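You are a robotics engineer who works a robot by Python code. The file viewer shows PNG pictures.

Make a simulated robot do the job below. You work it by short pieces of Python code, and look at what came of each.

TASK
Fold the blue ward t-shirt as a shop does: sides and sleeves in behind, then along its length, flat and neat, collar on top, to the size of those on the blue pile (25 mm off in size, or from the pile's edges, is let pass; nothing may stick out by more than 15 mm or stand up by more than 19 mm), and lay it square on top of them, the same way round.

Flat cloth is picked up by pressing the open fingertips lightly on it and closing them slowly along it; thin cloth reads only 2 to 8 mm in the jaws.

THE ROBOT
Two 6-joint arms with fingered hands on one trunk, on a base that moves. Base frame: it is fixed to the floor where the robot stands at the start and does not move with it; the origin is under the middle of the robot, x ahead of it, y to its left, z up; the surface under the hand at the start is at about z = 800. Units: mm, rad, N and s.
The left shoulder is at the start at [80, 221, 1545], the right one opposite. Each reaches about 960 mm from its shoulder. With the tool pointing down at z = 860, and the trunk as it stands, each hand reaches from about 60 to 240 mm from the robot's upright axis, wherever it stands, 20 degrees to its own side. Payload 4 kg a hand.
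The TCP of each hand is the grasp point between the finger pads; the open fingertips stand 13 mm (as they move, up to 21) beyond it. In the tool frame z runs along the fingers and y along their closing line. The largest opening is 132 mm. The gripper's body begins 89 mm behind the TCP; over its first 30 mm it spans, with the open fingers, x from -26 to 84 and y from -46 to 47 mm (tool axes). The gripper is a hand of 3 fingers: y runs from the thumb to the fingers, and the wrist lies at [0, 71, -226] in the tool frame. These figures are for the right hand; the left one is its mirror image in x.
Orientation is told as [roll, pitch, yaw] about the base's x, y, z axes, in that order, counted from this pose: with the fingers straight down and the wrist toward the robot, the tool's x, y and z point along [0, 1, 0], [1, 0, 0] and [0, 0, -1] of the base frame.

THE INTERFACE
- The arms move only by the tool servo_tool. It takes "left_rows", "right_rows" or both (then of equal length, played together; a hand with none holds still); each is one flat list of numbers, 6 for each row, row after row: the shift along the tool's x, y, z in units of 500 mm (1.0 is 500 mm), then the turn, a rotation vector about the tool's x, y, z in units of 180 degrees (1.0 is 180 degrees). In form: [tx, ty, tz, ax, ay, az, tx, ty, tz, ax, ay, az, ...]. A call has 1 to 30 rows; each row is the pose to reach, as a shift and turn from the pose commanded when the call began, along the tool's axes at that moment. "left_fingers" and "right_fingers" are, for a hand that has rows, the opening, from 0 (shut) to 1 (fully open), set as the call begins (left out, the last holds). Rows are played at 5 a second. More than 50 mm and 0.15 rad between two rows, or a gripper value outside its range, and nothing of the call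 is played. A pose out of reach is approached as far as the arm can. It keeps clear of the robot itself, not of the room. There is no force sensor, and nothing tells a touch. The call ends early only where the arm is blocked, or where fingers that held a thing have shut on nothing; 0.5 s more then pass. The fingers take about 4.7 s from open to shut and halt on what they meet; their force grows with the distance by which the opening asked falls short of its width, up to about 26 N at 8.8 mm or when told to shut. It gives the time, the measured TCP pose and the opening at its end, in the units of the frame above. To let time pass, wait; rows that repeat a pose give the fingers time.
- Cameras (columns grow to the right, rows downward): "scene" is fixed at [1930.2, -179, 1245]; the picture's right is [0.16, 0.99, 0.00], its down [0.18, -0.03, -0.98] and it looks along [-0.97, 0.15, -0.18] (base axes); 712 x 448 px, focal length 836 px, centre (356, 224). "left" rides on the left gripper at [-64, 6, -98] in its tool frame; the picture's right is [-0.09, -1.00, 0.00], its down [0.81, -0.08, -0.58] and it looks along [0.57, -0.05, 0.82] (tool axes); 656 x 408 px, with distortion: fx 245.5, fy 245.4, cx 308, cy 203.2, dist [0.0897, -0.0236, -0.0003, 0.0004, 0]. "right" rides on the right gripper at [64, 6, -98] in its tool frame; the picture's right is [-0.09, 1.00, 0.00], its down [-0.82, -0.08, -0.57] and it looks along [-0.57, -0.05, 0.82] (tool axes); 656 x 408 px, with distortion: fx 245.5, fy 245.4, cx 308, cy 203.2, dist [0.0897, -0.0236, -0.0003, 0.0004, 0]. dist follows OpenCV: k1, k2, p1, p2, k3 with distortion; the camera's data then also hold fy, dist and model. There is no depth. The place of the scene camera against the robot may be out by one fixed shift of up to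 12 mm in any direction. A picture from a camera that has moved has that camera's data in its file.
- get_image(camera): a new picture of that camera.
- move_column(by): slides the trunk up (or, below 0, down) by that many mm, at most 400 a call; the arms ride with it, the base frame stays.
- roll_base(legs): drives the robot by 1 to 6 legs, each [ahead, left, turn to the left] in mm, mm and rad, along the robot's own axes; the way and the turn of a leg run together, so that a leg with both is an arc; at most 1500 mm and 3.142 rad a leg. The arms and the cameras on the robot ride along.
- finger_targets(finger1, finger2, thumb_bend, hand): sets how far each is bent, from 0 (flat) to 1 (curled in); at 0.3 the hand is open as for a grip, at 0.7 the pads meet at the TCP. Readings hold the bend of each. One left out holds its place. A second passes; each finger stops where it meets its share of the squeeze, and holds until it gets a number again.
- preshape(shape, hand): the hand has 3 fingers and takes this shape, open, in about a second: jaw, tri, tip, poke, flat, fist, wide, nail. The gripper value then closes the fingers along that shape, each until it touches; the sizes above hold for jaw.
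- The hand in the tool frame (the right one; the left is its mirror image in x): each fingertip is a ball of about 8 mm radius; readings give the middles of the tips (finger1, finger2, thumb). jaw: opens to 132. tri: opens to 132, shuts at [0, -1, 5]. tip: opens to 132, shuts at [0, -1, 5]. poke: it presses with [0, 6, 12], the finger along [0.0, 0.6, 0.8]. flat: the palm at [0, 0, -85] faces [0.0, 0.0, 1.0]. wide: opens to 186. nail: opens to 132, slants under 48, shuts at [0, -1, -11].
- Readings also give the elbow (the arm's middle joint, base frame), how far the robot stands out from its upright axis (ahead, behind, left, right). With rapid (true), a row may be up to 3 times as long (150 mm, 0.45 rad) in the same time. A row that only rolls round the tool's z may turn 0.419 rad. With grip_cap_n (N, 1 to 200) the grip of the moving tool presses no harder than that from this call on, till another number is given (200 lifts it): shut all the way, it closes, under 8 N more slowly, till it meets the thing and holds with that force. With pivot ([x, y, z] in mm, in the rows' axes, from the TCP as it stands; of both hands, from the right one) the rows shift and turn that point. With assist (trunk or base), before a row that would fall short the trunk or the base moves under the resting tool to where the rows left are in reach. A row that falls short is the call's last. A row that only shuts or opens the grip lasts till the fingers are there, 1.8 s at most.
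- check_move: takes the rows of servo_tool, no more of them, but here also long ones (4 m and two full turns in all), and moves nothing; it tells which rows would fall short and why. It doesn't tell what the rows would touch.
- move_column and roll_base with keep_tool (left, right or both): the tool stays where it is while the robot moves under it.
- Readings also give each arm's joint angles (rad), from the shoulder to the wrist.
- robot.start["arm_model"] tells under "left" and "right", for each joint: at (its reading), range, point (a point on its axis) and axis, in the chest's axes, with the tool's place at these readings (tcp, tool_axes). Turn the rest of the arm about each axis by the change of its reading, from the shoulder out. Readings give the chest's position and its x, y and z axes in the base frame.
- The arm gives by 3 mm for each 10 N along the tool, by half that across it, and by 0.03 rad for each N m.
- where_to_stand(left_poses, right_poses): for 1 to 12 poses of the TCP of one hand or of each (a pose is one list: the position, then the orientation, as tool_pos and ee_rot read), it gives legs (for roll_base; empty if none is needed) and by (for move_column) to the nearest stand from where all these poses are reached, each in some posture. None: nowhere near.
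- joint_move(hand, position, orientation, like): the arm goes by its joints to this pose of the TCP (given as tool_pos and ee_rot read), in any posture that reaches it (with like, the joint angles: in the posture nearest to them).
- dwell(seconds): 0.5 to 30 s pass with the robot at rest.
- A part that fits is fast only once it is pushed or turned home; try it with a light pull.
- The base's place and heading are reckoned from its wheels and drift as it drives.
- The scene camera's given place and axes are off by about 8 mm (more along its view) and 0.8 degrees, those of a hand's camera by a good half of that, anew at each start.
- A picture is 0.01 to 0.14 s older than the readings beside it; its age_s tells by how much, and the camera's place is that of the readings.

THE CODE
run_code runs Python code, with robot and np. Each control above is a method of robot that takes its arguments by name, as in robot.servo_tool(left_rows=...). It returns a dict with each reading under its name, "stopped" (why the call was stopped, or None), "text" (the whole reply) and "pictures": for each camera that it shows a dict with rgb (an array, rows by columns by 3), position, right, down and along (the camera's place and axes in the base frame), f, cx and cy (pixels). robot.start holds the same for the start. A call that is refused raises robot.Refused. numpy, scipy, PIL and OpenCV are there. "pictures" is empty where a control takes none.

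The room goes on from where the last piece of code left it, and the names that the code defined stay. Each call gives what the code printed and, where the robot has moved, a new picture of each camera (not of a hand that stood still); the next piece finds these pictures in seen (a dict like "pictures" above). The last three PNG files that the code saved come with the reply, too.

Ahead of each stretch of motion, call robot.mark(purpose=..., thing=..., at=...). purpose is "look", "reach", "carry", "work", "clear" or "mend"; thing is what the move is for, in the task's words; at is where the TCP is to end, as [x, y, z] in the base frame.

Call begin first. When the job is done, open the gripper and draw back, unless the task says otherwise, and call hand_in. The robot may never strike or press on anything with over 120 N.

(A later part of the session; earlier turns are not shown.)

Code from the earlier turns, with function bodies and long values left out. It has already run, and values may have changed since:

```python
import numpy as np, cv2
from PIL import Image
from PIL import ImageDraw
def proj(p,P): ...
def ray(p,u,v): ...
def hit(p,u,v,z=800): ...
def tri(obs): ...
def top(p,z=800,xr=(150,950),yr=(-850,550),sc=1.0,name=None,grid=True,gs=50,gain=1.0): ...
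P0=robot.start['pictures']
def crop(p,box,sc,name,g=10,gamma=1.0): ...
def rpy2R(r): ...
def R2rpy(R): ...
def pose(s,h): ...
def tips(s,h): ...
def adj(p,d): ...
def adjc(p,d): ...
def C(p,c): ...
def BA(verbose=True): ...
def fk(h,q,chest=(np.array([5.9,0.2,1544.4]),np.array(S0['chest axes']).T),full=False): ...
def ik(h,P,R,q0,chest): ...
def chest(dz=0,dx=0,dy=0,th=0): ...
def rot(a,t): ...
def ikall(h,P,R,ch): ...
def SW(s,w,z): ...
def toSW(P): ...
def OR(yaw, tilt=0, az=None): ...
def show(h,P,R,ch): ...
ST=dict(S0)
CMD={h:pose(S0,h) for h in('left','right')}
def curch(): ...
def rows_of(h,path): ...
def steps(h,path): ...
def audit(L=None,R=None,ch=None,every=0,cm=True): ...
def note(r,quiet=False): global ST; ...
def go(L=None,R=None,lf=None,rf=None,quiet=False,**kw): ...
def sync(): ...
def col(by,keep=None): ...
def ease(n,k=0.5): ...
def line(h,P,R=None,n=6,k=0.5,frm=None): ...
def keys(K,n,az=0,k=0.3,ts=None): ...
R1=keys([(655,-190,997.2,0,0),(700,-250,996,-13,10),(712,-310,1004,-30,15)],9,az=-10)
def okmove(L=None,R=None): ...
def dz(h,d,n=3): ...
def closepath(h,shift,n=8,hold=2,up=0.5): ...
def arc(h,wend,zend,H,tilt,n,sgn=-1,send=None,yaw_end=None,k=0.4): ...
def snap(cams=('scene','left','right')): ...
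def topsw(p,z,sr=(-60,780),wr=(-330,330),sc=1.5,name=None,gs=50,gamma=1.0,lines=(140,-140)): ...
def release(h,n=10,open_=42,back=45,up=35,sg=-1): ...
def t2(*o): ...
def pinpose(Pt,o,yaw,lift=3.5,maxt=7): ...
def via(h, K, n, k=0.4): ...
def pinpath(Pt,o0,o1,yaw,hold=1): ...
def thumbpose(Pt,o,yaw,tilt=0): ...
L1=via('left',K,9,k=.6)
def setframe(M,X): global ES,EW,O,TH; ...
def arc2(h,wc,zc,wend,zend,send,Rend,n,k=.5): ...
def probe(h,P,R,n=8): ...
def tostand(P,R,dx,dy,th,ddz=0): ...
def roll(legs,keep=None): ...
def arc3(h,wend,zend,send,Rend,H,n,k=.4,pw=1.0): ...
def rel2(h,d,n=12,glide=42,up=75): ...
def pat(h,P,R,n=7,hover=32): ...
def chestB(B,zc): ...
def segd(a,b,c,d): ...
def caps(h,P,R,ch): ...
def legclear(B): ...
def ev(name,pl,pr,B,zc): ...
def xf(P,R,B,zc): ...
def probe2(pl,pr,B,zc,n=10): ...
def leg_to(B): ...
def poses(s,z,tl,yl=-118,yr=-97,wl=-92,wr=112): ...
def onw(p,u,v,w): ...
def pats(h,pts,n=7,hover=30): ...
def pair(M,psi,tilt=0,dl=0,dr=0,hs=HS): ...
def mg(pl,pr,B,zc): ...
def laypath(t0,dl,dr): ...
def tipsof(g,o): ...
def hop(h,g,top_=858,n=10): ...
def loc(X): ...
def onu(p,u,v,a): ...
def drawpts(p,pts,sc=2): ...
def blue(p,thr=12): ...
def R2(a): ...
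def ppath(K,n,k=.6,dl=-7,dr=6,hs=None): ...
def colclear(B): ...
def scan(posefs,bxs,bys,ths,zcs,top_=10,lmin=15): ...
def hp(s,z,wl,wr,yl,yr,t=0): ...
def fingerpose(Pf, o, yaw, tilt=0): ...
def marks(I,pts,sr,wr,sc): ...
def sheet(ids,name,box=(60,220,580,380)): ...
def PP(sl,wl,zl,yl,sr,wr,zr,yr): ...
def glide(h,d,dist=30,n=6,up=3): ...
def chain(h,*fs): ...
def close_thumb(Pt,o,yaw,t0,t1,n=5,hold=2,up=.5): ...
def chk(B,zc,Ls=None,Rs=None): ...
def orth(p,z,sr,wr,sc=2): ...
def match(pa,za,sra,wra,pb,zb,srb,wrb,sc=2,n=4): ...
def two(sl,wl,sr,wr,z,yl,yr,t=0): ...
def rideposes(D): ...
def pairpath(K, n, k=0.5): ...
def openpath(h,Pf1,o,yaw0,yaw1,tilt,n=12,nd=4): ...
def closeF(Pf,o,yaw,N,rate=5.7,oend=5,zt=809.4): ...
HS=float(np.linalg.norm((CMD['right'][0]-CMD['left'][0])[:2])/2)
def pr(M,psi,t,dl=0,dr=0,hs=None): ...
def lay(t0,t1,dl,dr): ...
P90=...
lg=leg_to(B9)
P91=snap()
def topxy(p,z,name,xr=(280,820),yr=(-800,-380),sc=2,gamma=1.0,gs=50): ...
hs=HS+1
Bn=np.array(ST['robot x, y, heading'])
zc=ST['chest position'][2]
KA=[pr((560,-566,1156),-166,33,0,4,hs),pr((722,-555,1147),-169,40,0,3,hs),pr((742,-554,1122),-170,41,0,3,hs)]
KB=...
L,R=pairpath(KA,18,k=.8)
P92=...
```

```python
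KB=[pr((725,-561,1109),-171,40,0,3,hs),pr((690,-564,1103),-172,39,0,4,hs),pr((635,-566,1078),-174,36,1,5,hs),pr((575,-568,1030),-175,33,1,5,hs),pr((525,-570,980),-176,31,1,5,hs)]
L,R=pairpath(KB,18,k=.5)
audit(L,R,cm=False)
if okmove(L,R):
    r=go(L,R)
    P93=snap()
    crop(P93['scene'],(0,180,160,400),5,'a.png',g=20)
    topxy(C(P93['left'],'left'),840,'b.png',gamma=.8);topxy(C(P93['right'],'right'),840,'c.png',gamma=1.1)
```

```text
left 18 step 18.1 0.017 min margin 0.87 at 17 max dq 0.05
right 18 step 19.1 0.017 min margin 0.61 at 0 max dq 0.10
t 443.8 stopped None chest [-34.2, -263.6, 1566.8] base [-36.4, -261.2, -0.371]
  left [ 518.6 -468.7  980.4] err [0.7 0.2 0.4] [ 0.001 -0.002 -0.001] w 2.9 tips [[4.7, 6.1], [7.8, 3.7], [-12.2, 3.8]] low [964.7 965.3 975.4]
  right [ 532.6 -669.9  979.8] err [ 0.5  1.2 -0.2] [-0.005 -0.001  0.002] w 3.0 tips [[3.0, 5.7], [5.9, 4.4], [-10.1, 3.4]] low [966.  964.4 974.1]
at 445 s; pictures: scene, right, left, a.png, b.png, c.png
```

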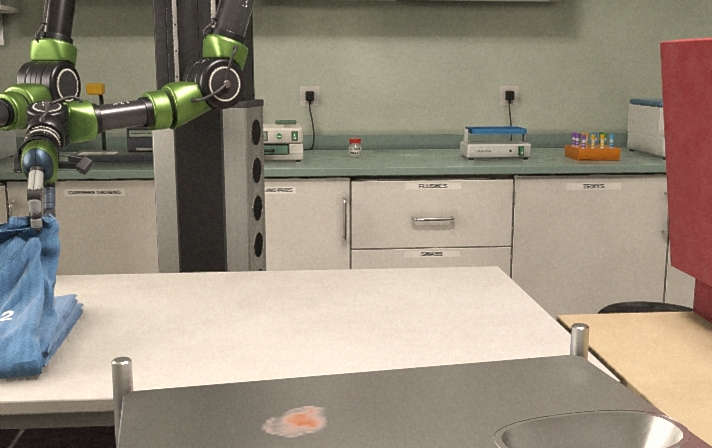

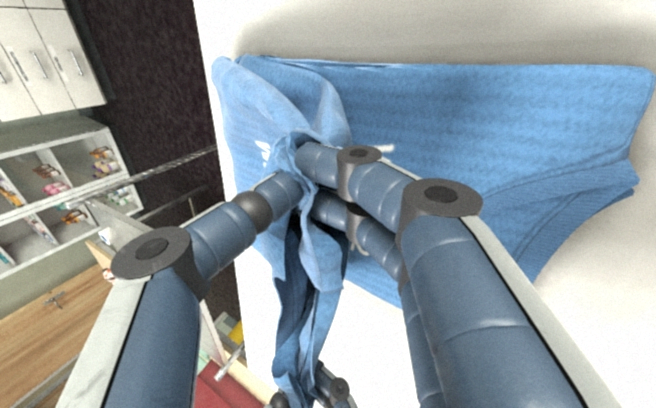

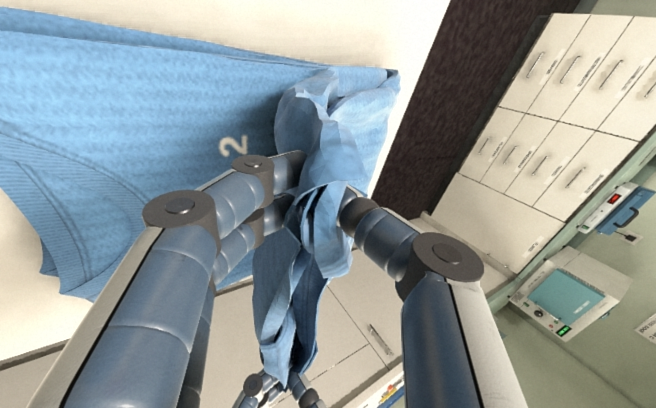

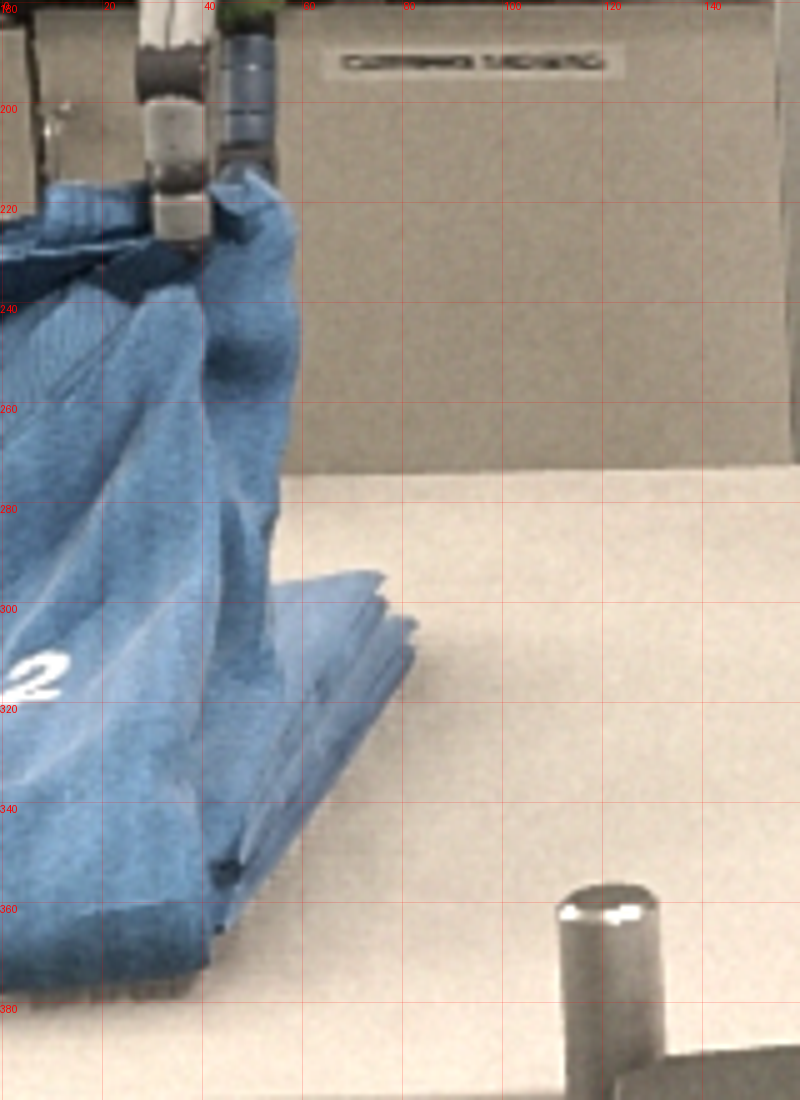

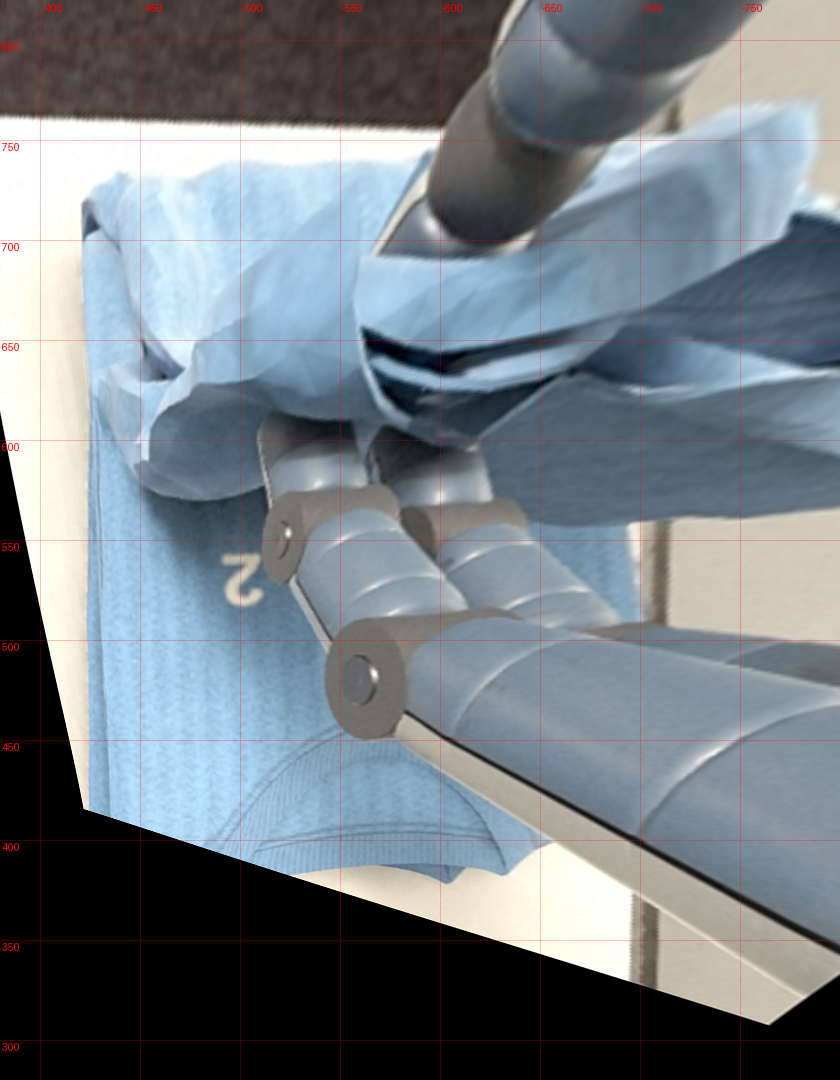

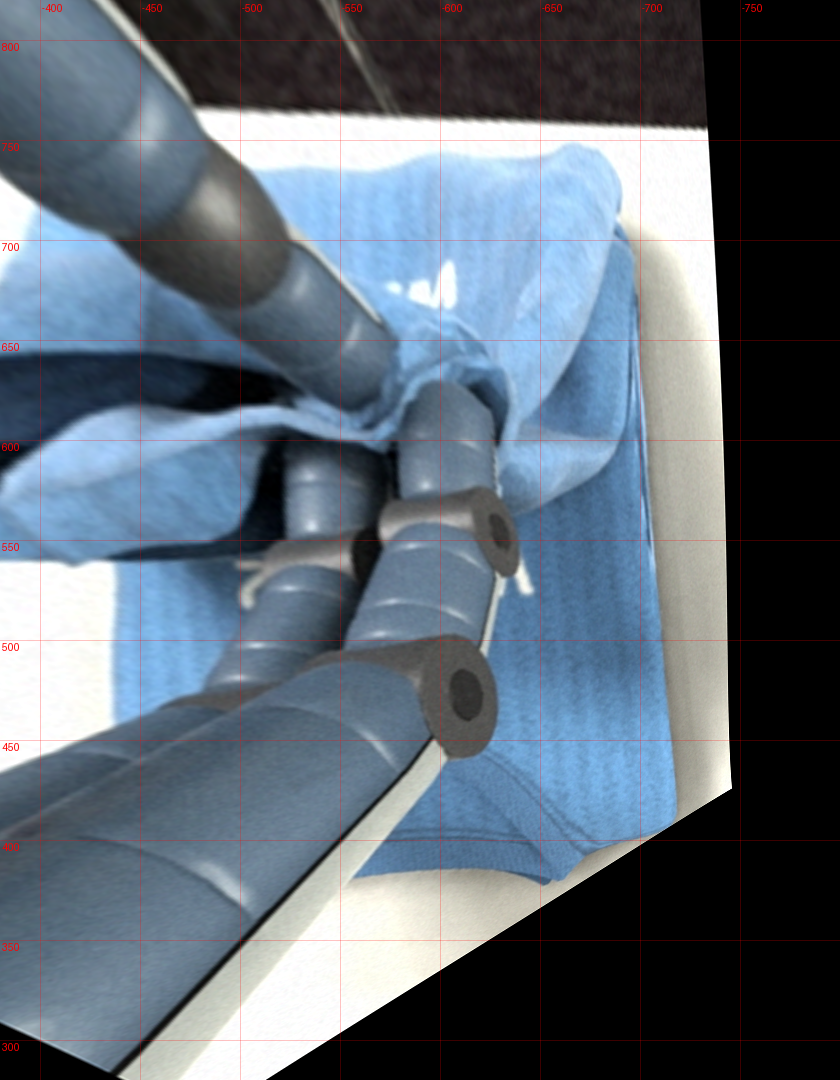

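```python
I=Image.new('RGB',(1500,1000))
for j,(p,nm) in enumerate(((P0,'0'),(P90,'90'))):
    I.paste(crop(p['scene'],(0,280,100,380),7,'t.png',g=10),(j*720,0))
I.crop((0,0,1440,700)).save('a.png')
crop(P93['left'],(0,100,160,320),5,'b.png',g=10,gamma=.9)
crop(P93['right'],(500,40,656,260),5,'c.png',g=10,gamma=1.1)
```

```text
at 445 s; pictures: a.png, b.png, c.png
```

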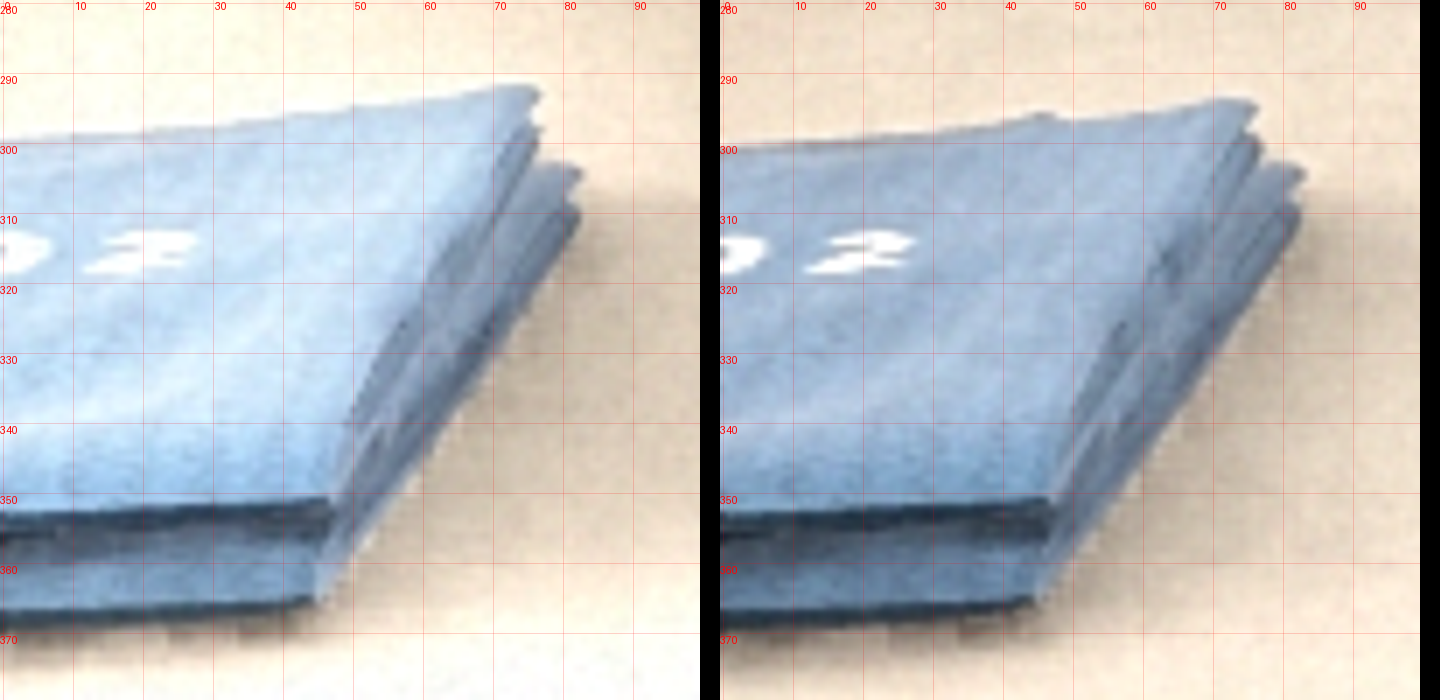

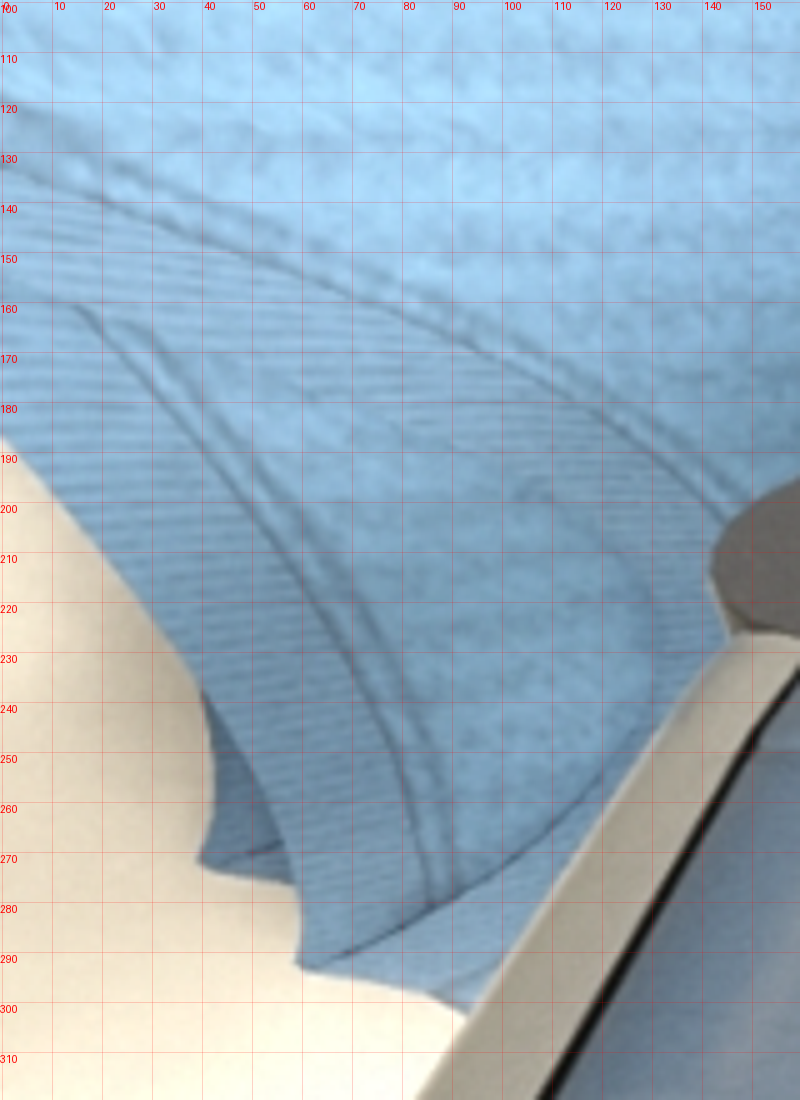

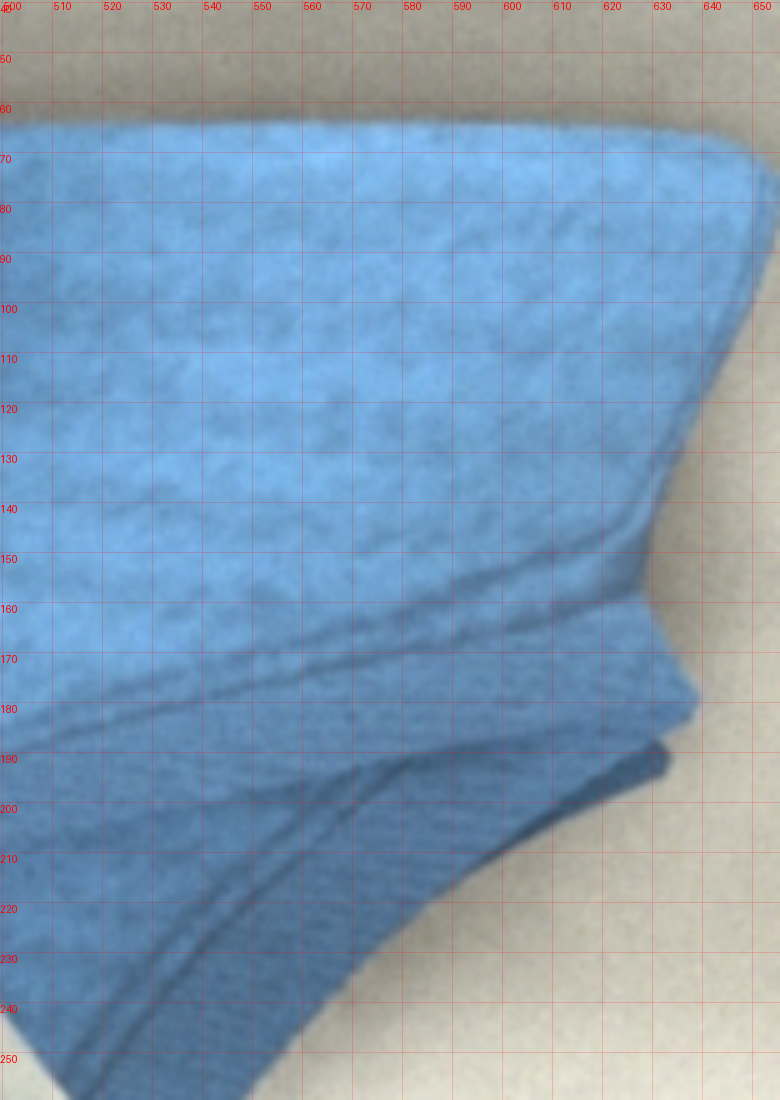

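```python
l93=C(P93['left'],'left');r93=C(P93['right'],'right')
def t3(*o):
    X,e=tri(o);return X.round(1).tolist(),[v.tolist() for v in e]
print('top tip',t3((l93,59,292),(r93,639,181)))
print('low tip',t3((l93,39,272),(r93,633,193)))
print('band corner',t3((l93,85,281),(r93,627,159)))
print(l93['position'],r93['position'])
l91=C(P91['left'],'left');r91=C(P91['right'],'right');l92=C(P92['left'],'left');r92=C(P92['right'],'right')
for z in (820,828,836):
    print(z,'fold R',hit(r92,580,52,z).round(),hit(r91,243,2,z).round(),'fold L',hit(l92,97,34,z).round(),hit(l91,382,95,z).round(),hit(r91,241,152,z).round())
```

```text
top tip ([372.6, -653.4, 818.4], [[-3.4, 1.8], [-5.5, -1.4]])
low tip ([361.5, -638.2, 801.1], [[-3.3, 1.5], [-4.5, -1.3]])
band corner ([384.5, -661.8, 805.9], [[-7.8, 4.0], [-13.5, -2.6]])
[ 459.799 -408.599 1061.743] [ 485.174 -735.189 1062.963]
820 fold R [ 696. -692.  820.] [ 708. -684.  820.] fold L [ 699. -427.  820.] [ 702. -425.  820.] [ 695. -408.  820.]
828 fold R [ 697. -693.  828.] [ 701. -686.  828.] fold L [ 698. -426.  828.] [ 694. -425.  828.] [ 689. -415.  828.]
836 fold R [ 697. -694.  836.] [ 695. -687.  836.] fold L [ 697. -426.  836.] [ 686. -425.  836.] [ 683. -422.  836.]
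at 445 s; pictures: none, as the robot has not moved
```

```python
KC=[pr((490,-571,974),-176,30,1,5,hs),pr((458,-572,932),-176,29,1,5,hs),pr((438,-573,888),-176,28,1,5,hs)]
L,R=pairpath(KC,12,k=.5)
audit(L,R,cm=False)
if okmove(L,R):
    r=go(L,R)
    P94=snap()
    crop(P94['scene'],(0,220,140,400),6,'a.png',g=20)
    topxy(C(P94['left'],'left'),845,'b.png',gamma=.8);topxy(C(P94['right'],'right'),845,'c.png',gamma=1.1)
```

```text
left 12 step 15.6 0.006 min margin 0.79 at 7 max dq 0.04
right 12 step 15.6 0.006 min margin 1.11 at 2 max dq 0.06
t 447.6 stopped None chest [-34.7, -263.7, 1566.8] base [-36.4, -261.2, -0.371]
  left [ 431.4 -471.6  889. ] err [0.5 0.3 1. ] [ 0.001 -0.003  0.005] w 2.9 tips [[4.7, 6.1], [7.8, 3.7], [-12.2, 3.8]] low [873.3 874.2 883.4]
  right [ 445.5 -673.5  888.4] err [0.4 0.6 0.4] [ 0.001 -0.    -0.   ] w 3.0 tips [[3.0, 5.7], [5.9, 4.4], [-10.1, 3.4]] low [874.5 873.3 882.1]
at 448 s; pictures: scene, right, left, a.png, b.png, c.png
```

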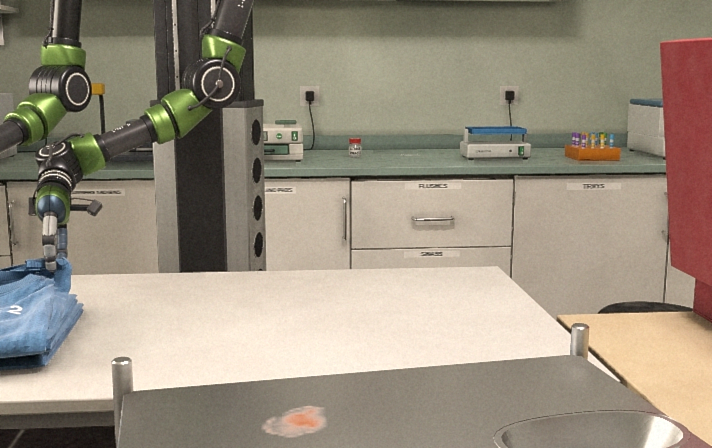

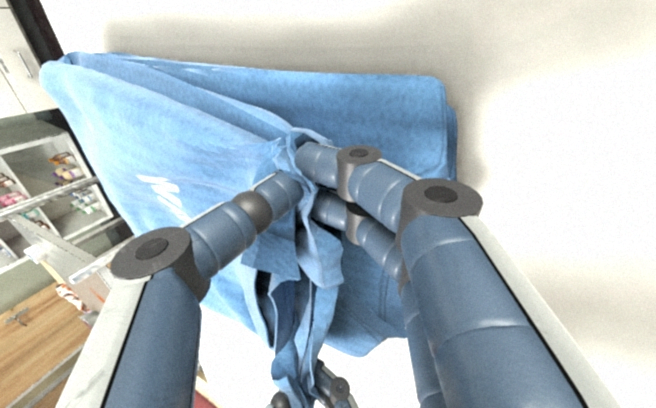

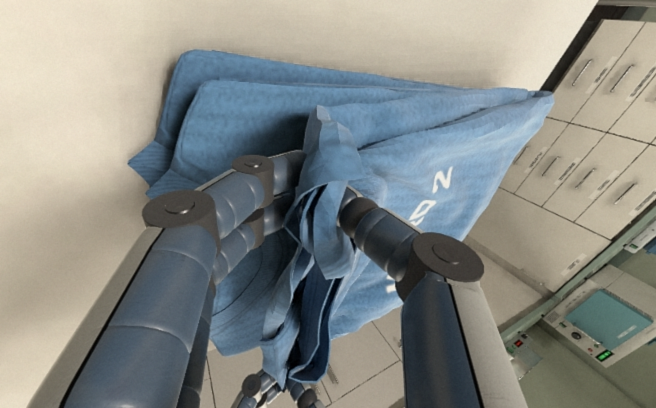

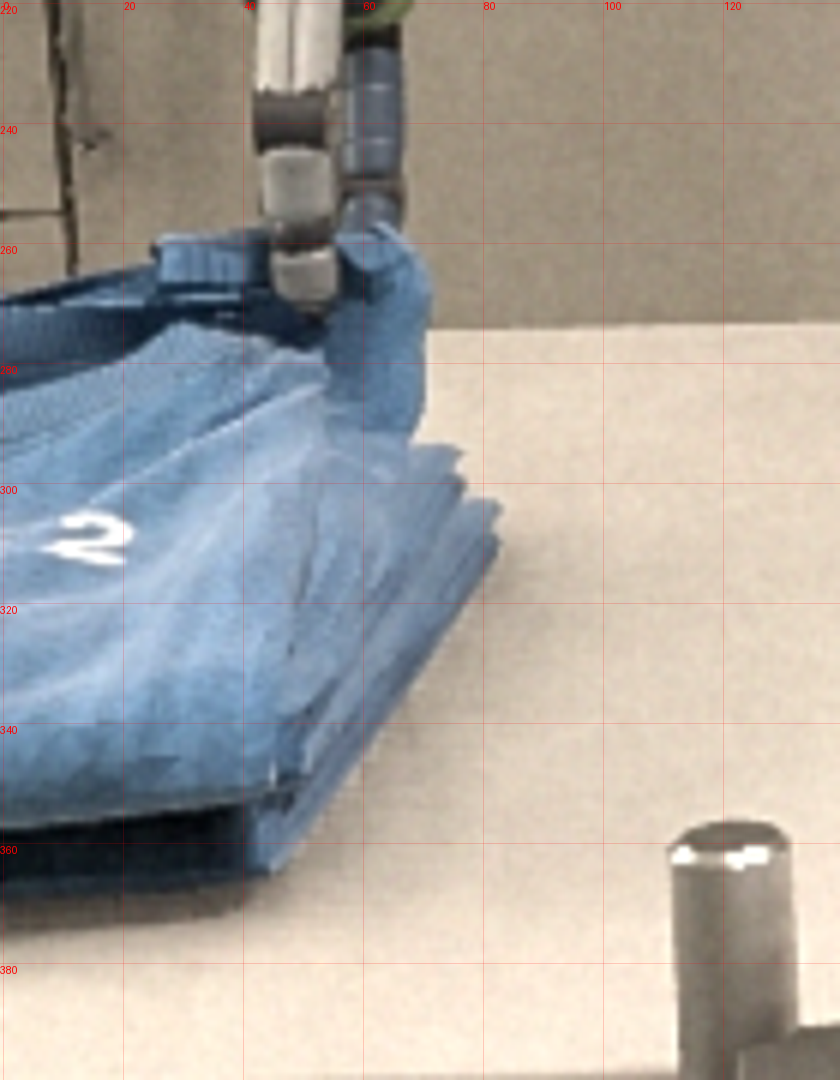

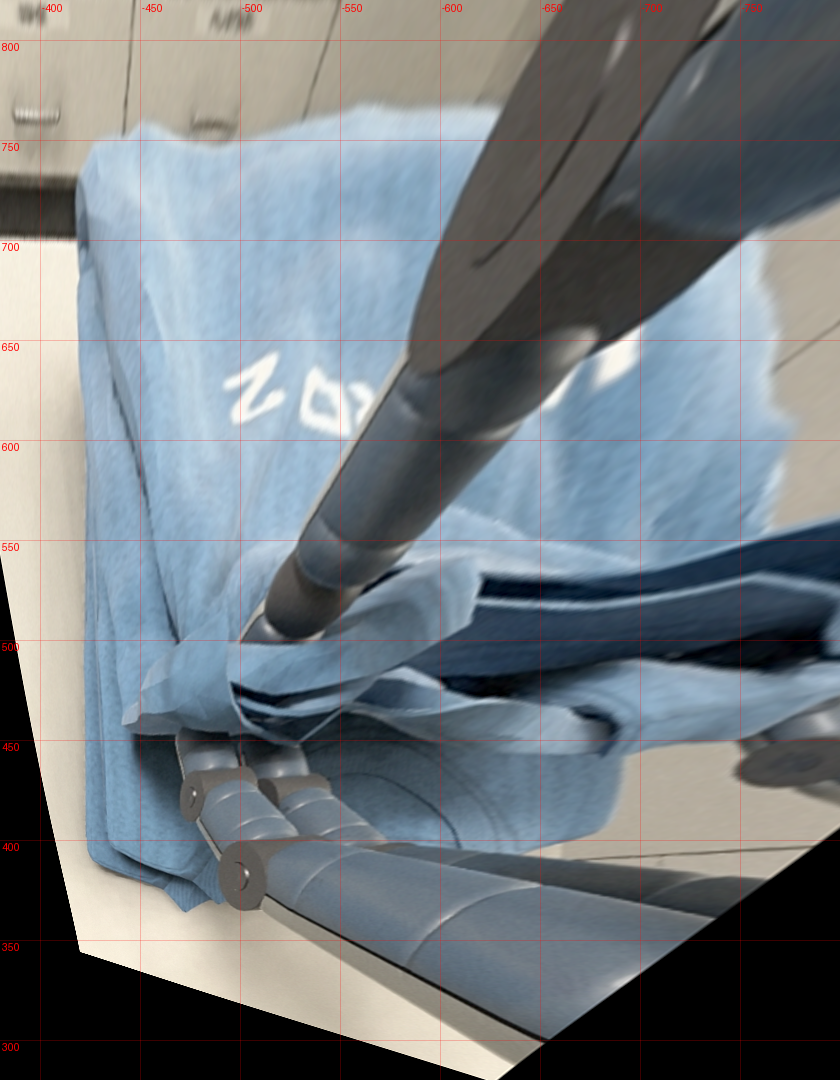

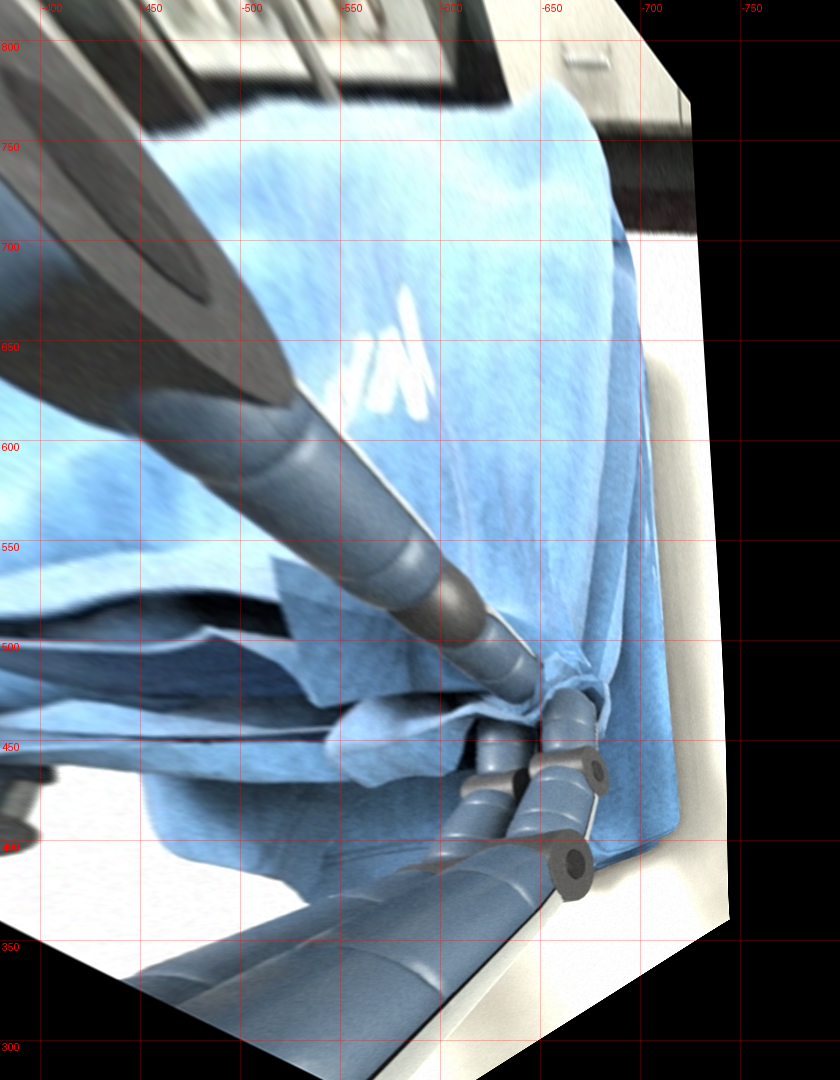

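```python
l94=C(P94['left'],'left');r94=C(P94['right'],'right');s94=C(P94['scene'],'scene')
print('pile corner in scene',proj(s94,[697,-426,828]),proj(s94,[700,-427,803]),'left TCP',proj(s94,pose(ST,'left')[0]))
I=Image.new('RGB',(1500,800))
I.paste(crop(P94['left'],(470,60,590,160),6,'t.png',g=10,gamma=.8),(0,0))
I.paste(crop(P94['right'],(20,30,140,130),6,'t.png',g=10,gamma=1.4),(750,0))
I.crop((0,0,1500,600)).save('a.png')
crop(P94['scene'],(0,320,80,385),14,'b.png',g=5,gamma=.7)
```

```text
pile corner in scene [ 64.57  349.802] [ 64.596 366.466] left TCP [ 62.405 269.402]
at 448 s; pictures: t.png, a.png, b.png
```

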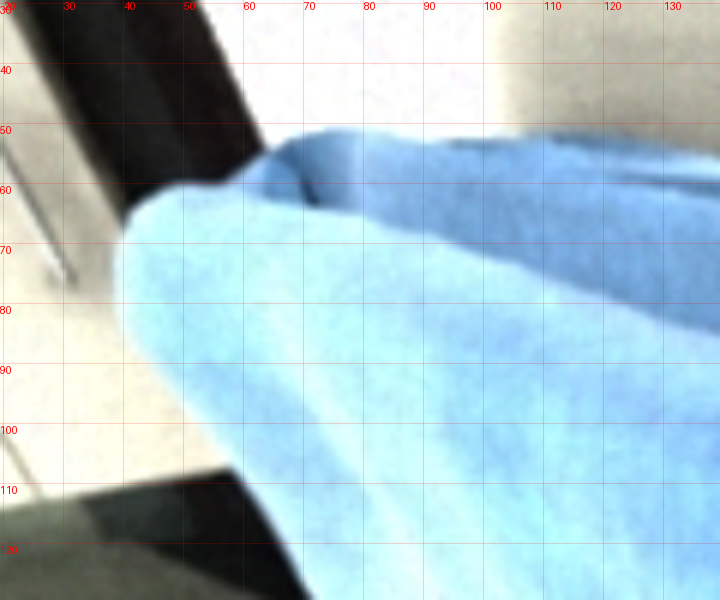

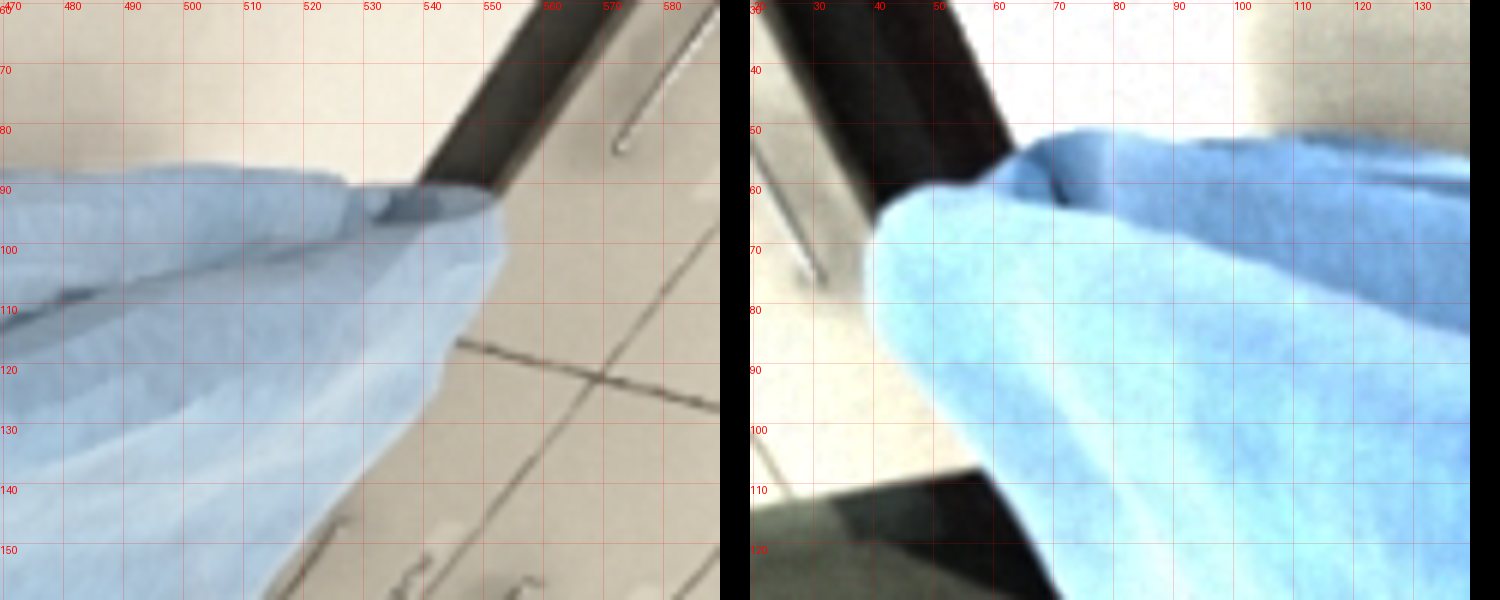

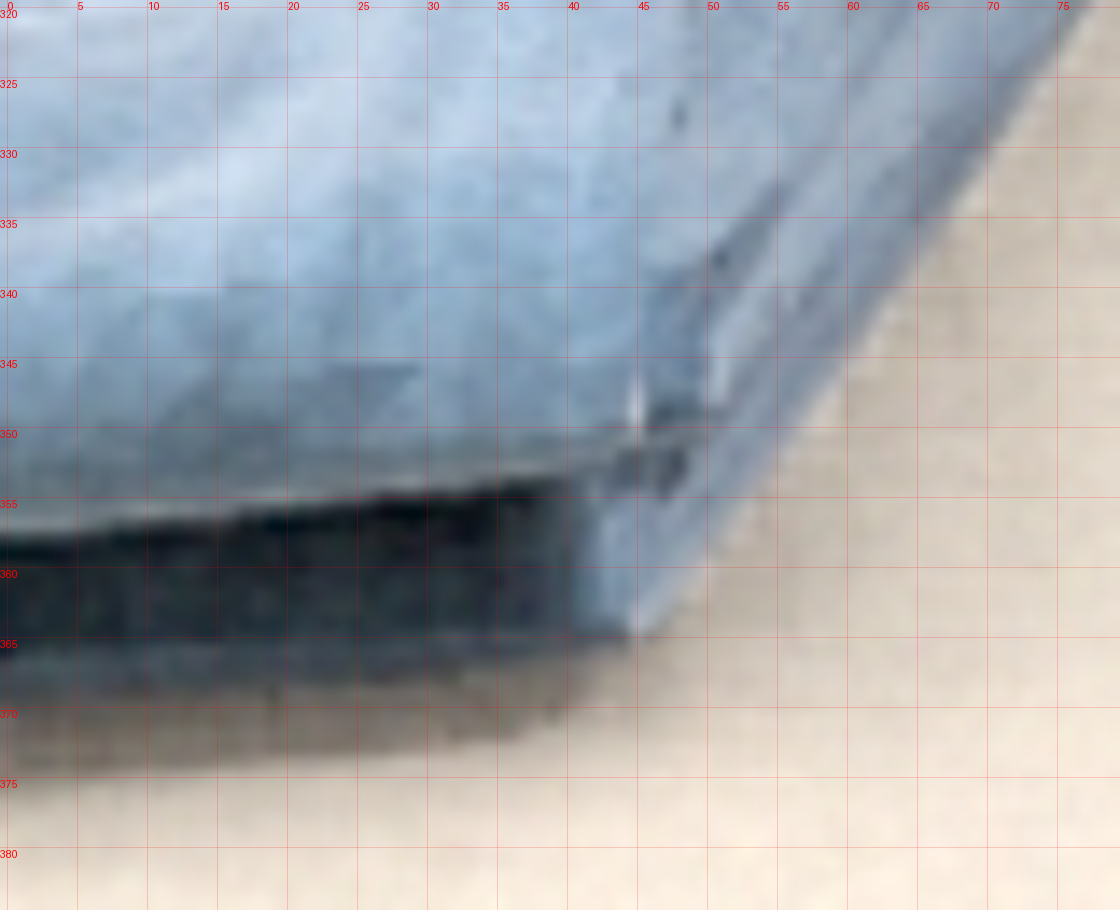

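```python
KD=[pr((425,-574,872),-174.5,28,0,4,hs),pr((420,-574,857),-174,27,0,4,hs)]
L,R=pairpath(KD,6,k=.7)
KE=[pr((396,-576,856),-174,16,0,4,hs),pr((356,-578,857),-174,7,0,4,hs),pr((322,-580,863),-174,5,0,4,hs),pr((312,-580,905),-174,12,0,4,hs)]
print(np.array([mg(*p,Bn,zc) for p in KD+KE]).T.round(2))
print(okmove(L+[k[0] for k in KE],R+[k[1] for k in KE]))
if okmove(L,R):
    r=go(L,R)
    P95=snap()
    crop(P95['scene'],(0,240,120,390),7,'a.png',g=10,gamma=.8)
    topxy(C(P95['left'],'left'),843,'b.png',gamma=.8);topxy(C(P95['right'],'right'),843,'c.png',gamma=1.1)
```

```text
[[ 0.77  0.78  0.81  0.77  0.71  0.57]
 [ 1.13  1.07  1.17  0.98  0.97  0.96]
 [57.18 57.32 56.49 53.95 47.5  35.94]]
True
t 450.1 stopped None chest [-35.0, -263.5, 1566.9] base [-36.4, -261.2, -0.371]
  left [ 409.7 -472.7  857.3] err [0.3 0.5 0.3] [ 0.    -0.004 -0.003] w 2.9 tips [[4.7, 6.1], [7.8, 3.7], [-12.2, 3.8]] low [841.7 842.4 851.5]
  right [ 430.8 -674.   857.5] err [0.2 0.8 0.5] [-0.001 -0.001 -0.002] w 3.0 tips [[3.0, 5.7], [5.9, 4.4], [-10.1, 3.4]] low [843.5 842.5 851. ]
at 452 s; pictures: scene, right, left, a.png, b.png, c.png
```

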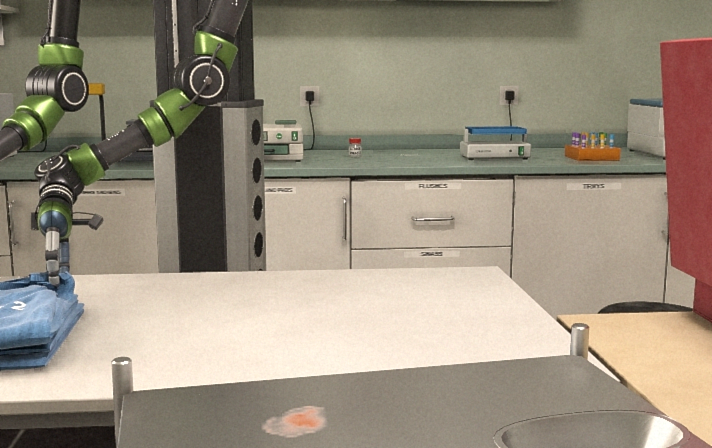

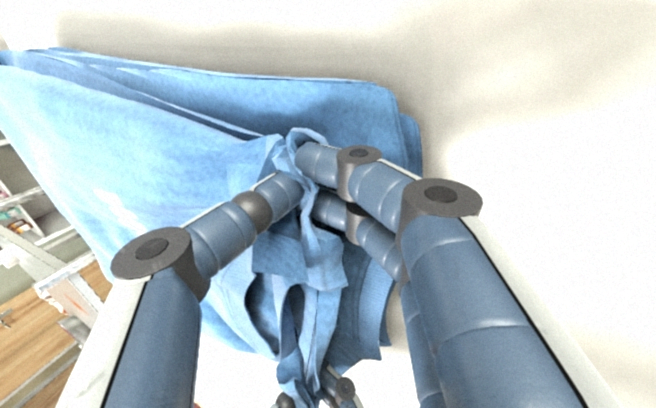

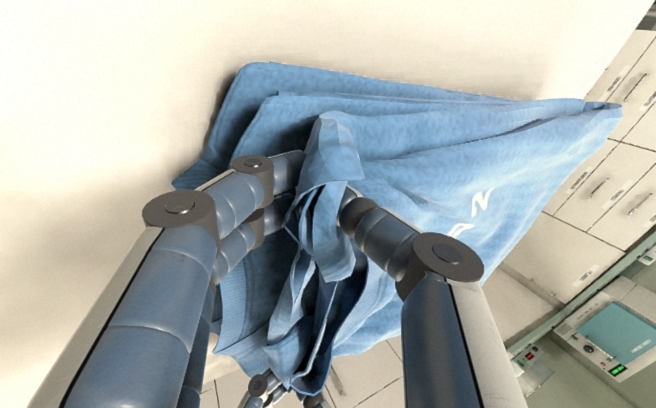

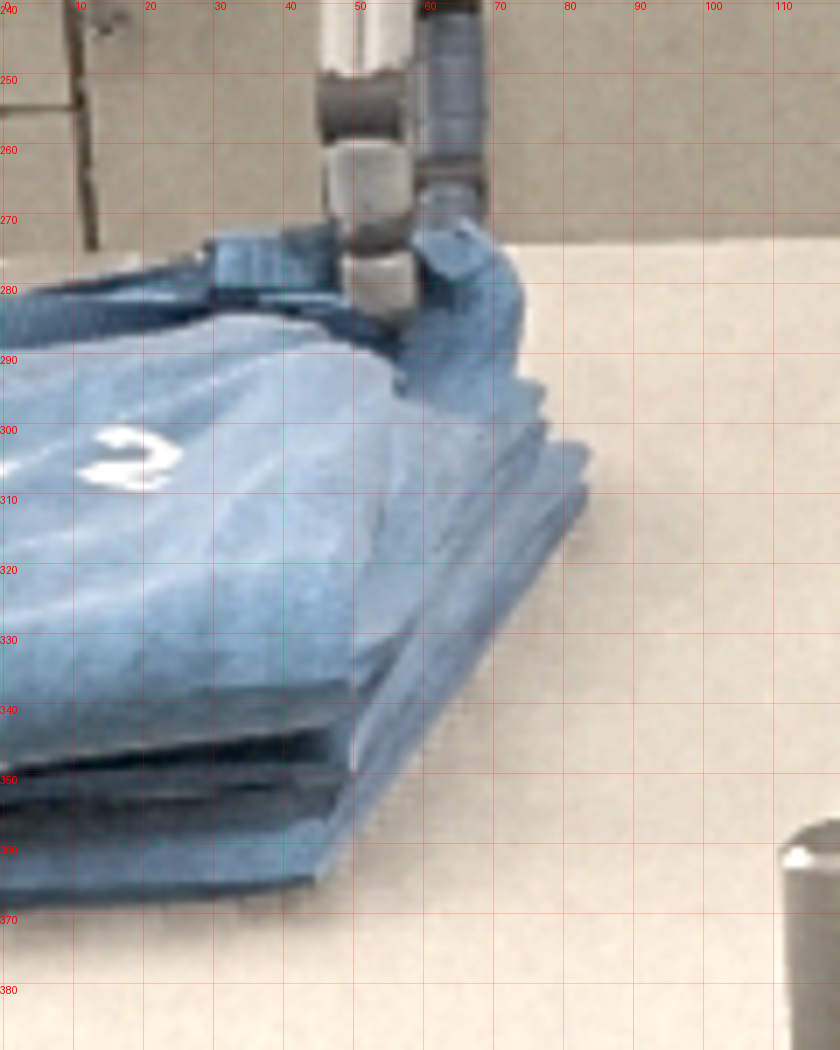

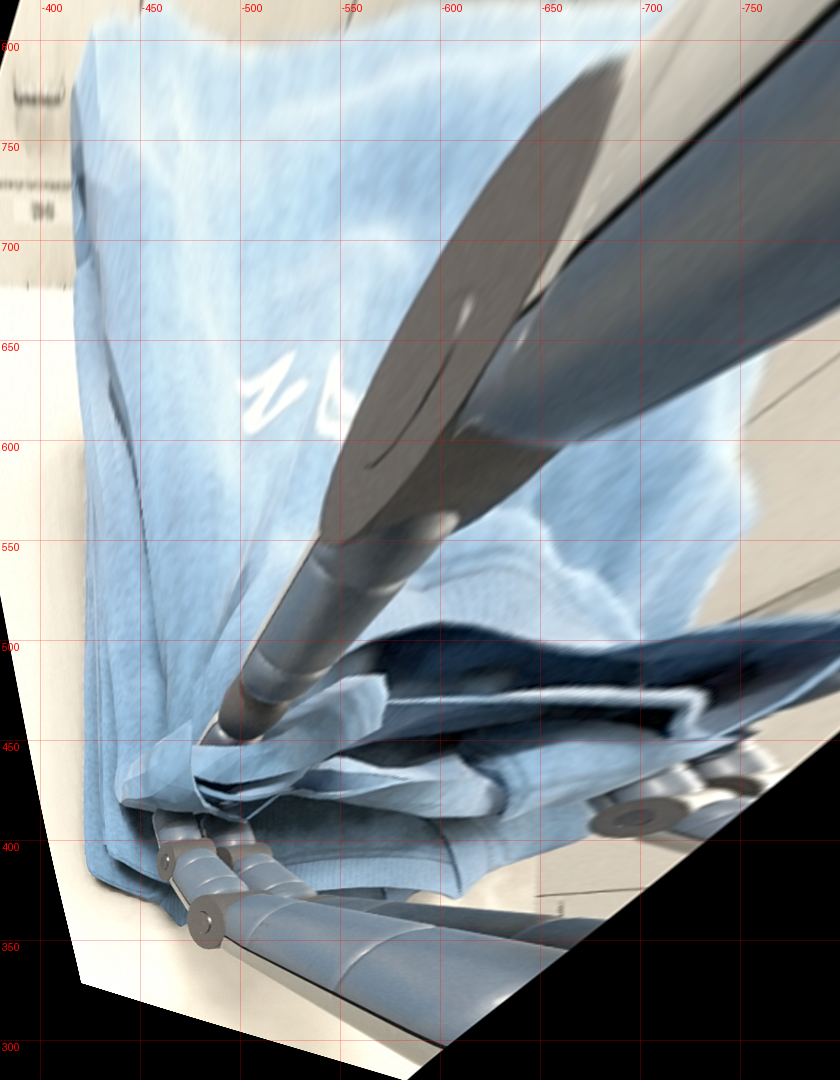

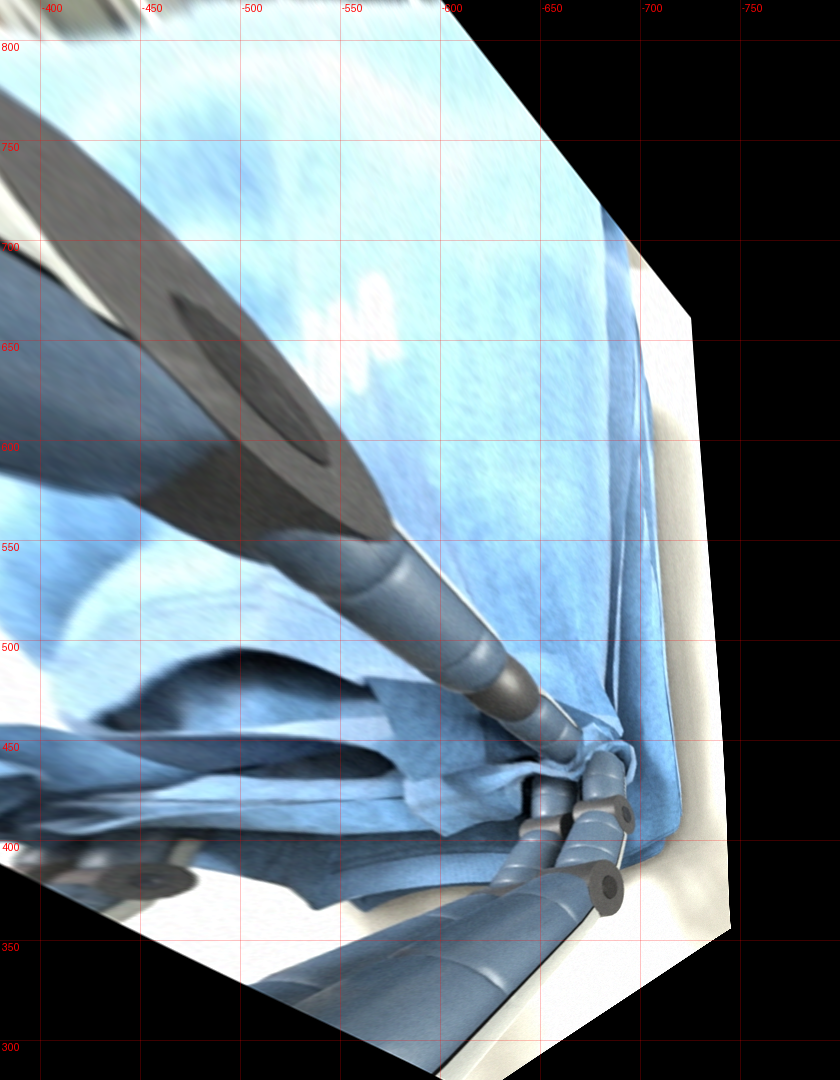

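```python
L0,R0=pairpath([pr((417,-574.5,859),-174,24,0,4,hs)],3,k=.3)
sv=dict(CMD);CMD['left']=L0[-1];CMD['right']=R0[-1]
KE=[pr((396,-576,857),-174,15,0,4,hs),pr((356,-578,857),-174,7,0,4,hs),pr((325,-580,863),-174,5,0,4,hs),pr((318,-580,905),-174,12,0,4,hs),pr((350,-576,985),-174,20,0,4,hs+8)]
L1,R1=pairpath(KE,21,k=.75);CMD.update(sv)
L=L0+L1;R=R0+R1
print([np.round(((a[0]+b[0])/2)[[0,2]]).tolist() for a,b in zip(L,R)])
audit(L,R,cm=False)
if okmove(L,R):
    robot.mark(purpose='clear',thing='folded blue t-shirt on the blue pile',at=R[-1][0].tolist())
    r=go(L,R,lf=32,rf=32)
    P96=snap()
    crop(P96['scene'],(0,240,120,390),7,'a.png',g=10,gamma=.8)
    topxy(C(P96['left'],'left'),843,'b.png',gamma=.8);topxy(C(P96['right'],'right'),843,'c.png',gamma=1.1)
```

```text
Traceback (most recent call last):
  File "code190", line 3, in <module>
    KE=[pr((396,-576,857),-174,15,0,4,hs),pr((356,-578,857),-174,7,0,4,hs),pr((325,-580,863),-174,5,0,4,hs),pr((318,-580,905),-174,12,0,4,hs),pr((350,-576,985),-174,20,0,4,hs+8)]
        ~~^^^^^^^^^^^^^^^^^^^^^^^^^^^^^^^
  File "code177", line 4, in pr
    return (M-hs*u,OR(psi+dl,t,psi+180)),(M+hs*u,OR(psi+dr,t,psi+180))
                   ~~^^^^^^^^^^^^^^^^^^
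  File "code8", line 9, in OR
    R=rpy2R([0,0,np.radians(yaw)])
  File "code4", line 4, in rpy2R
    def rpy2R(r): return Rot.from_euler('xyz',r).as_matrix()@R0
                         ~~~~~~~~~~~~~~~~~~~~~~~~~~~~~~~~~~~^~~
ValueError: setting an array element with a sequence. The requested array has an inhomogeneous shape after 3 dimensions. The detected shape was (3, 2, 3) + inhomogeneous part.
at 452 s; pictures: none, as the robot has not moved
```

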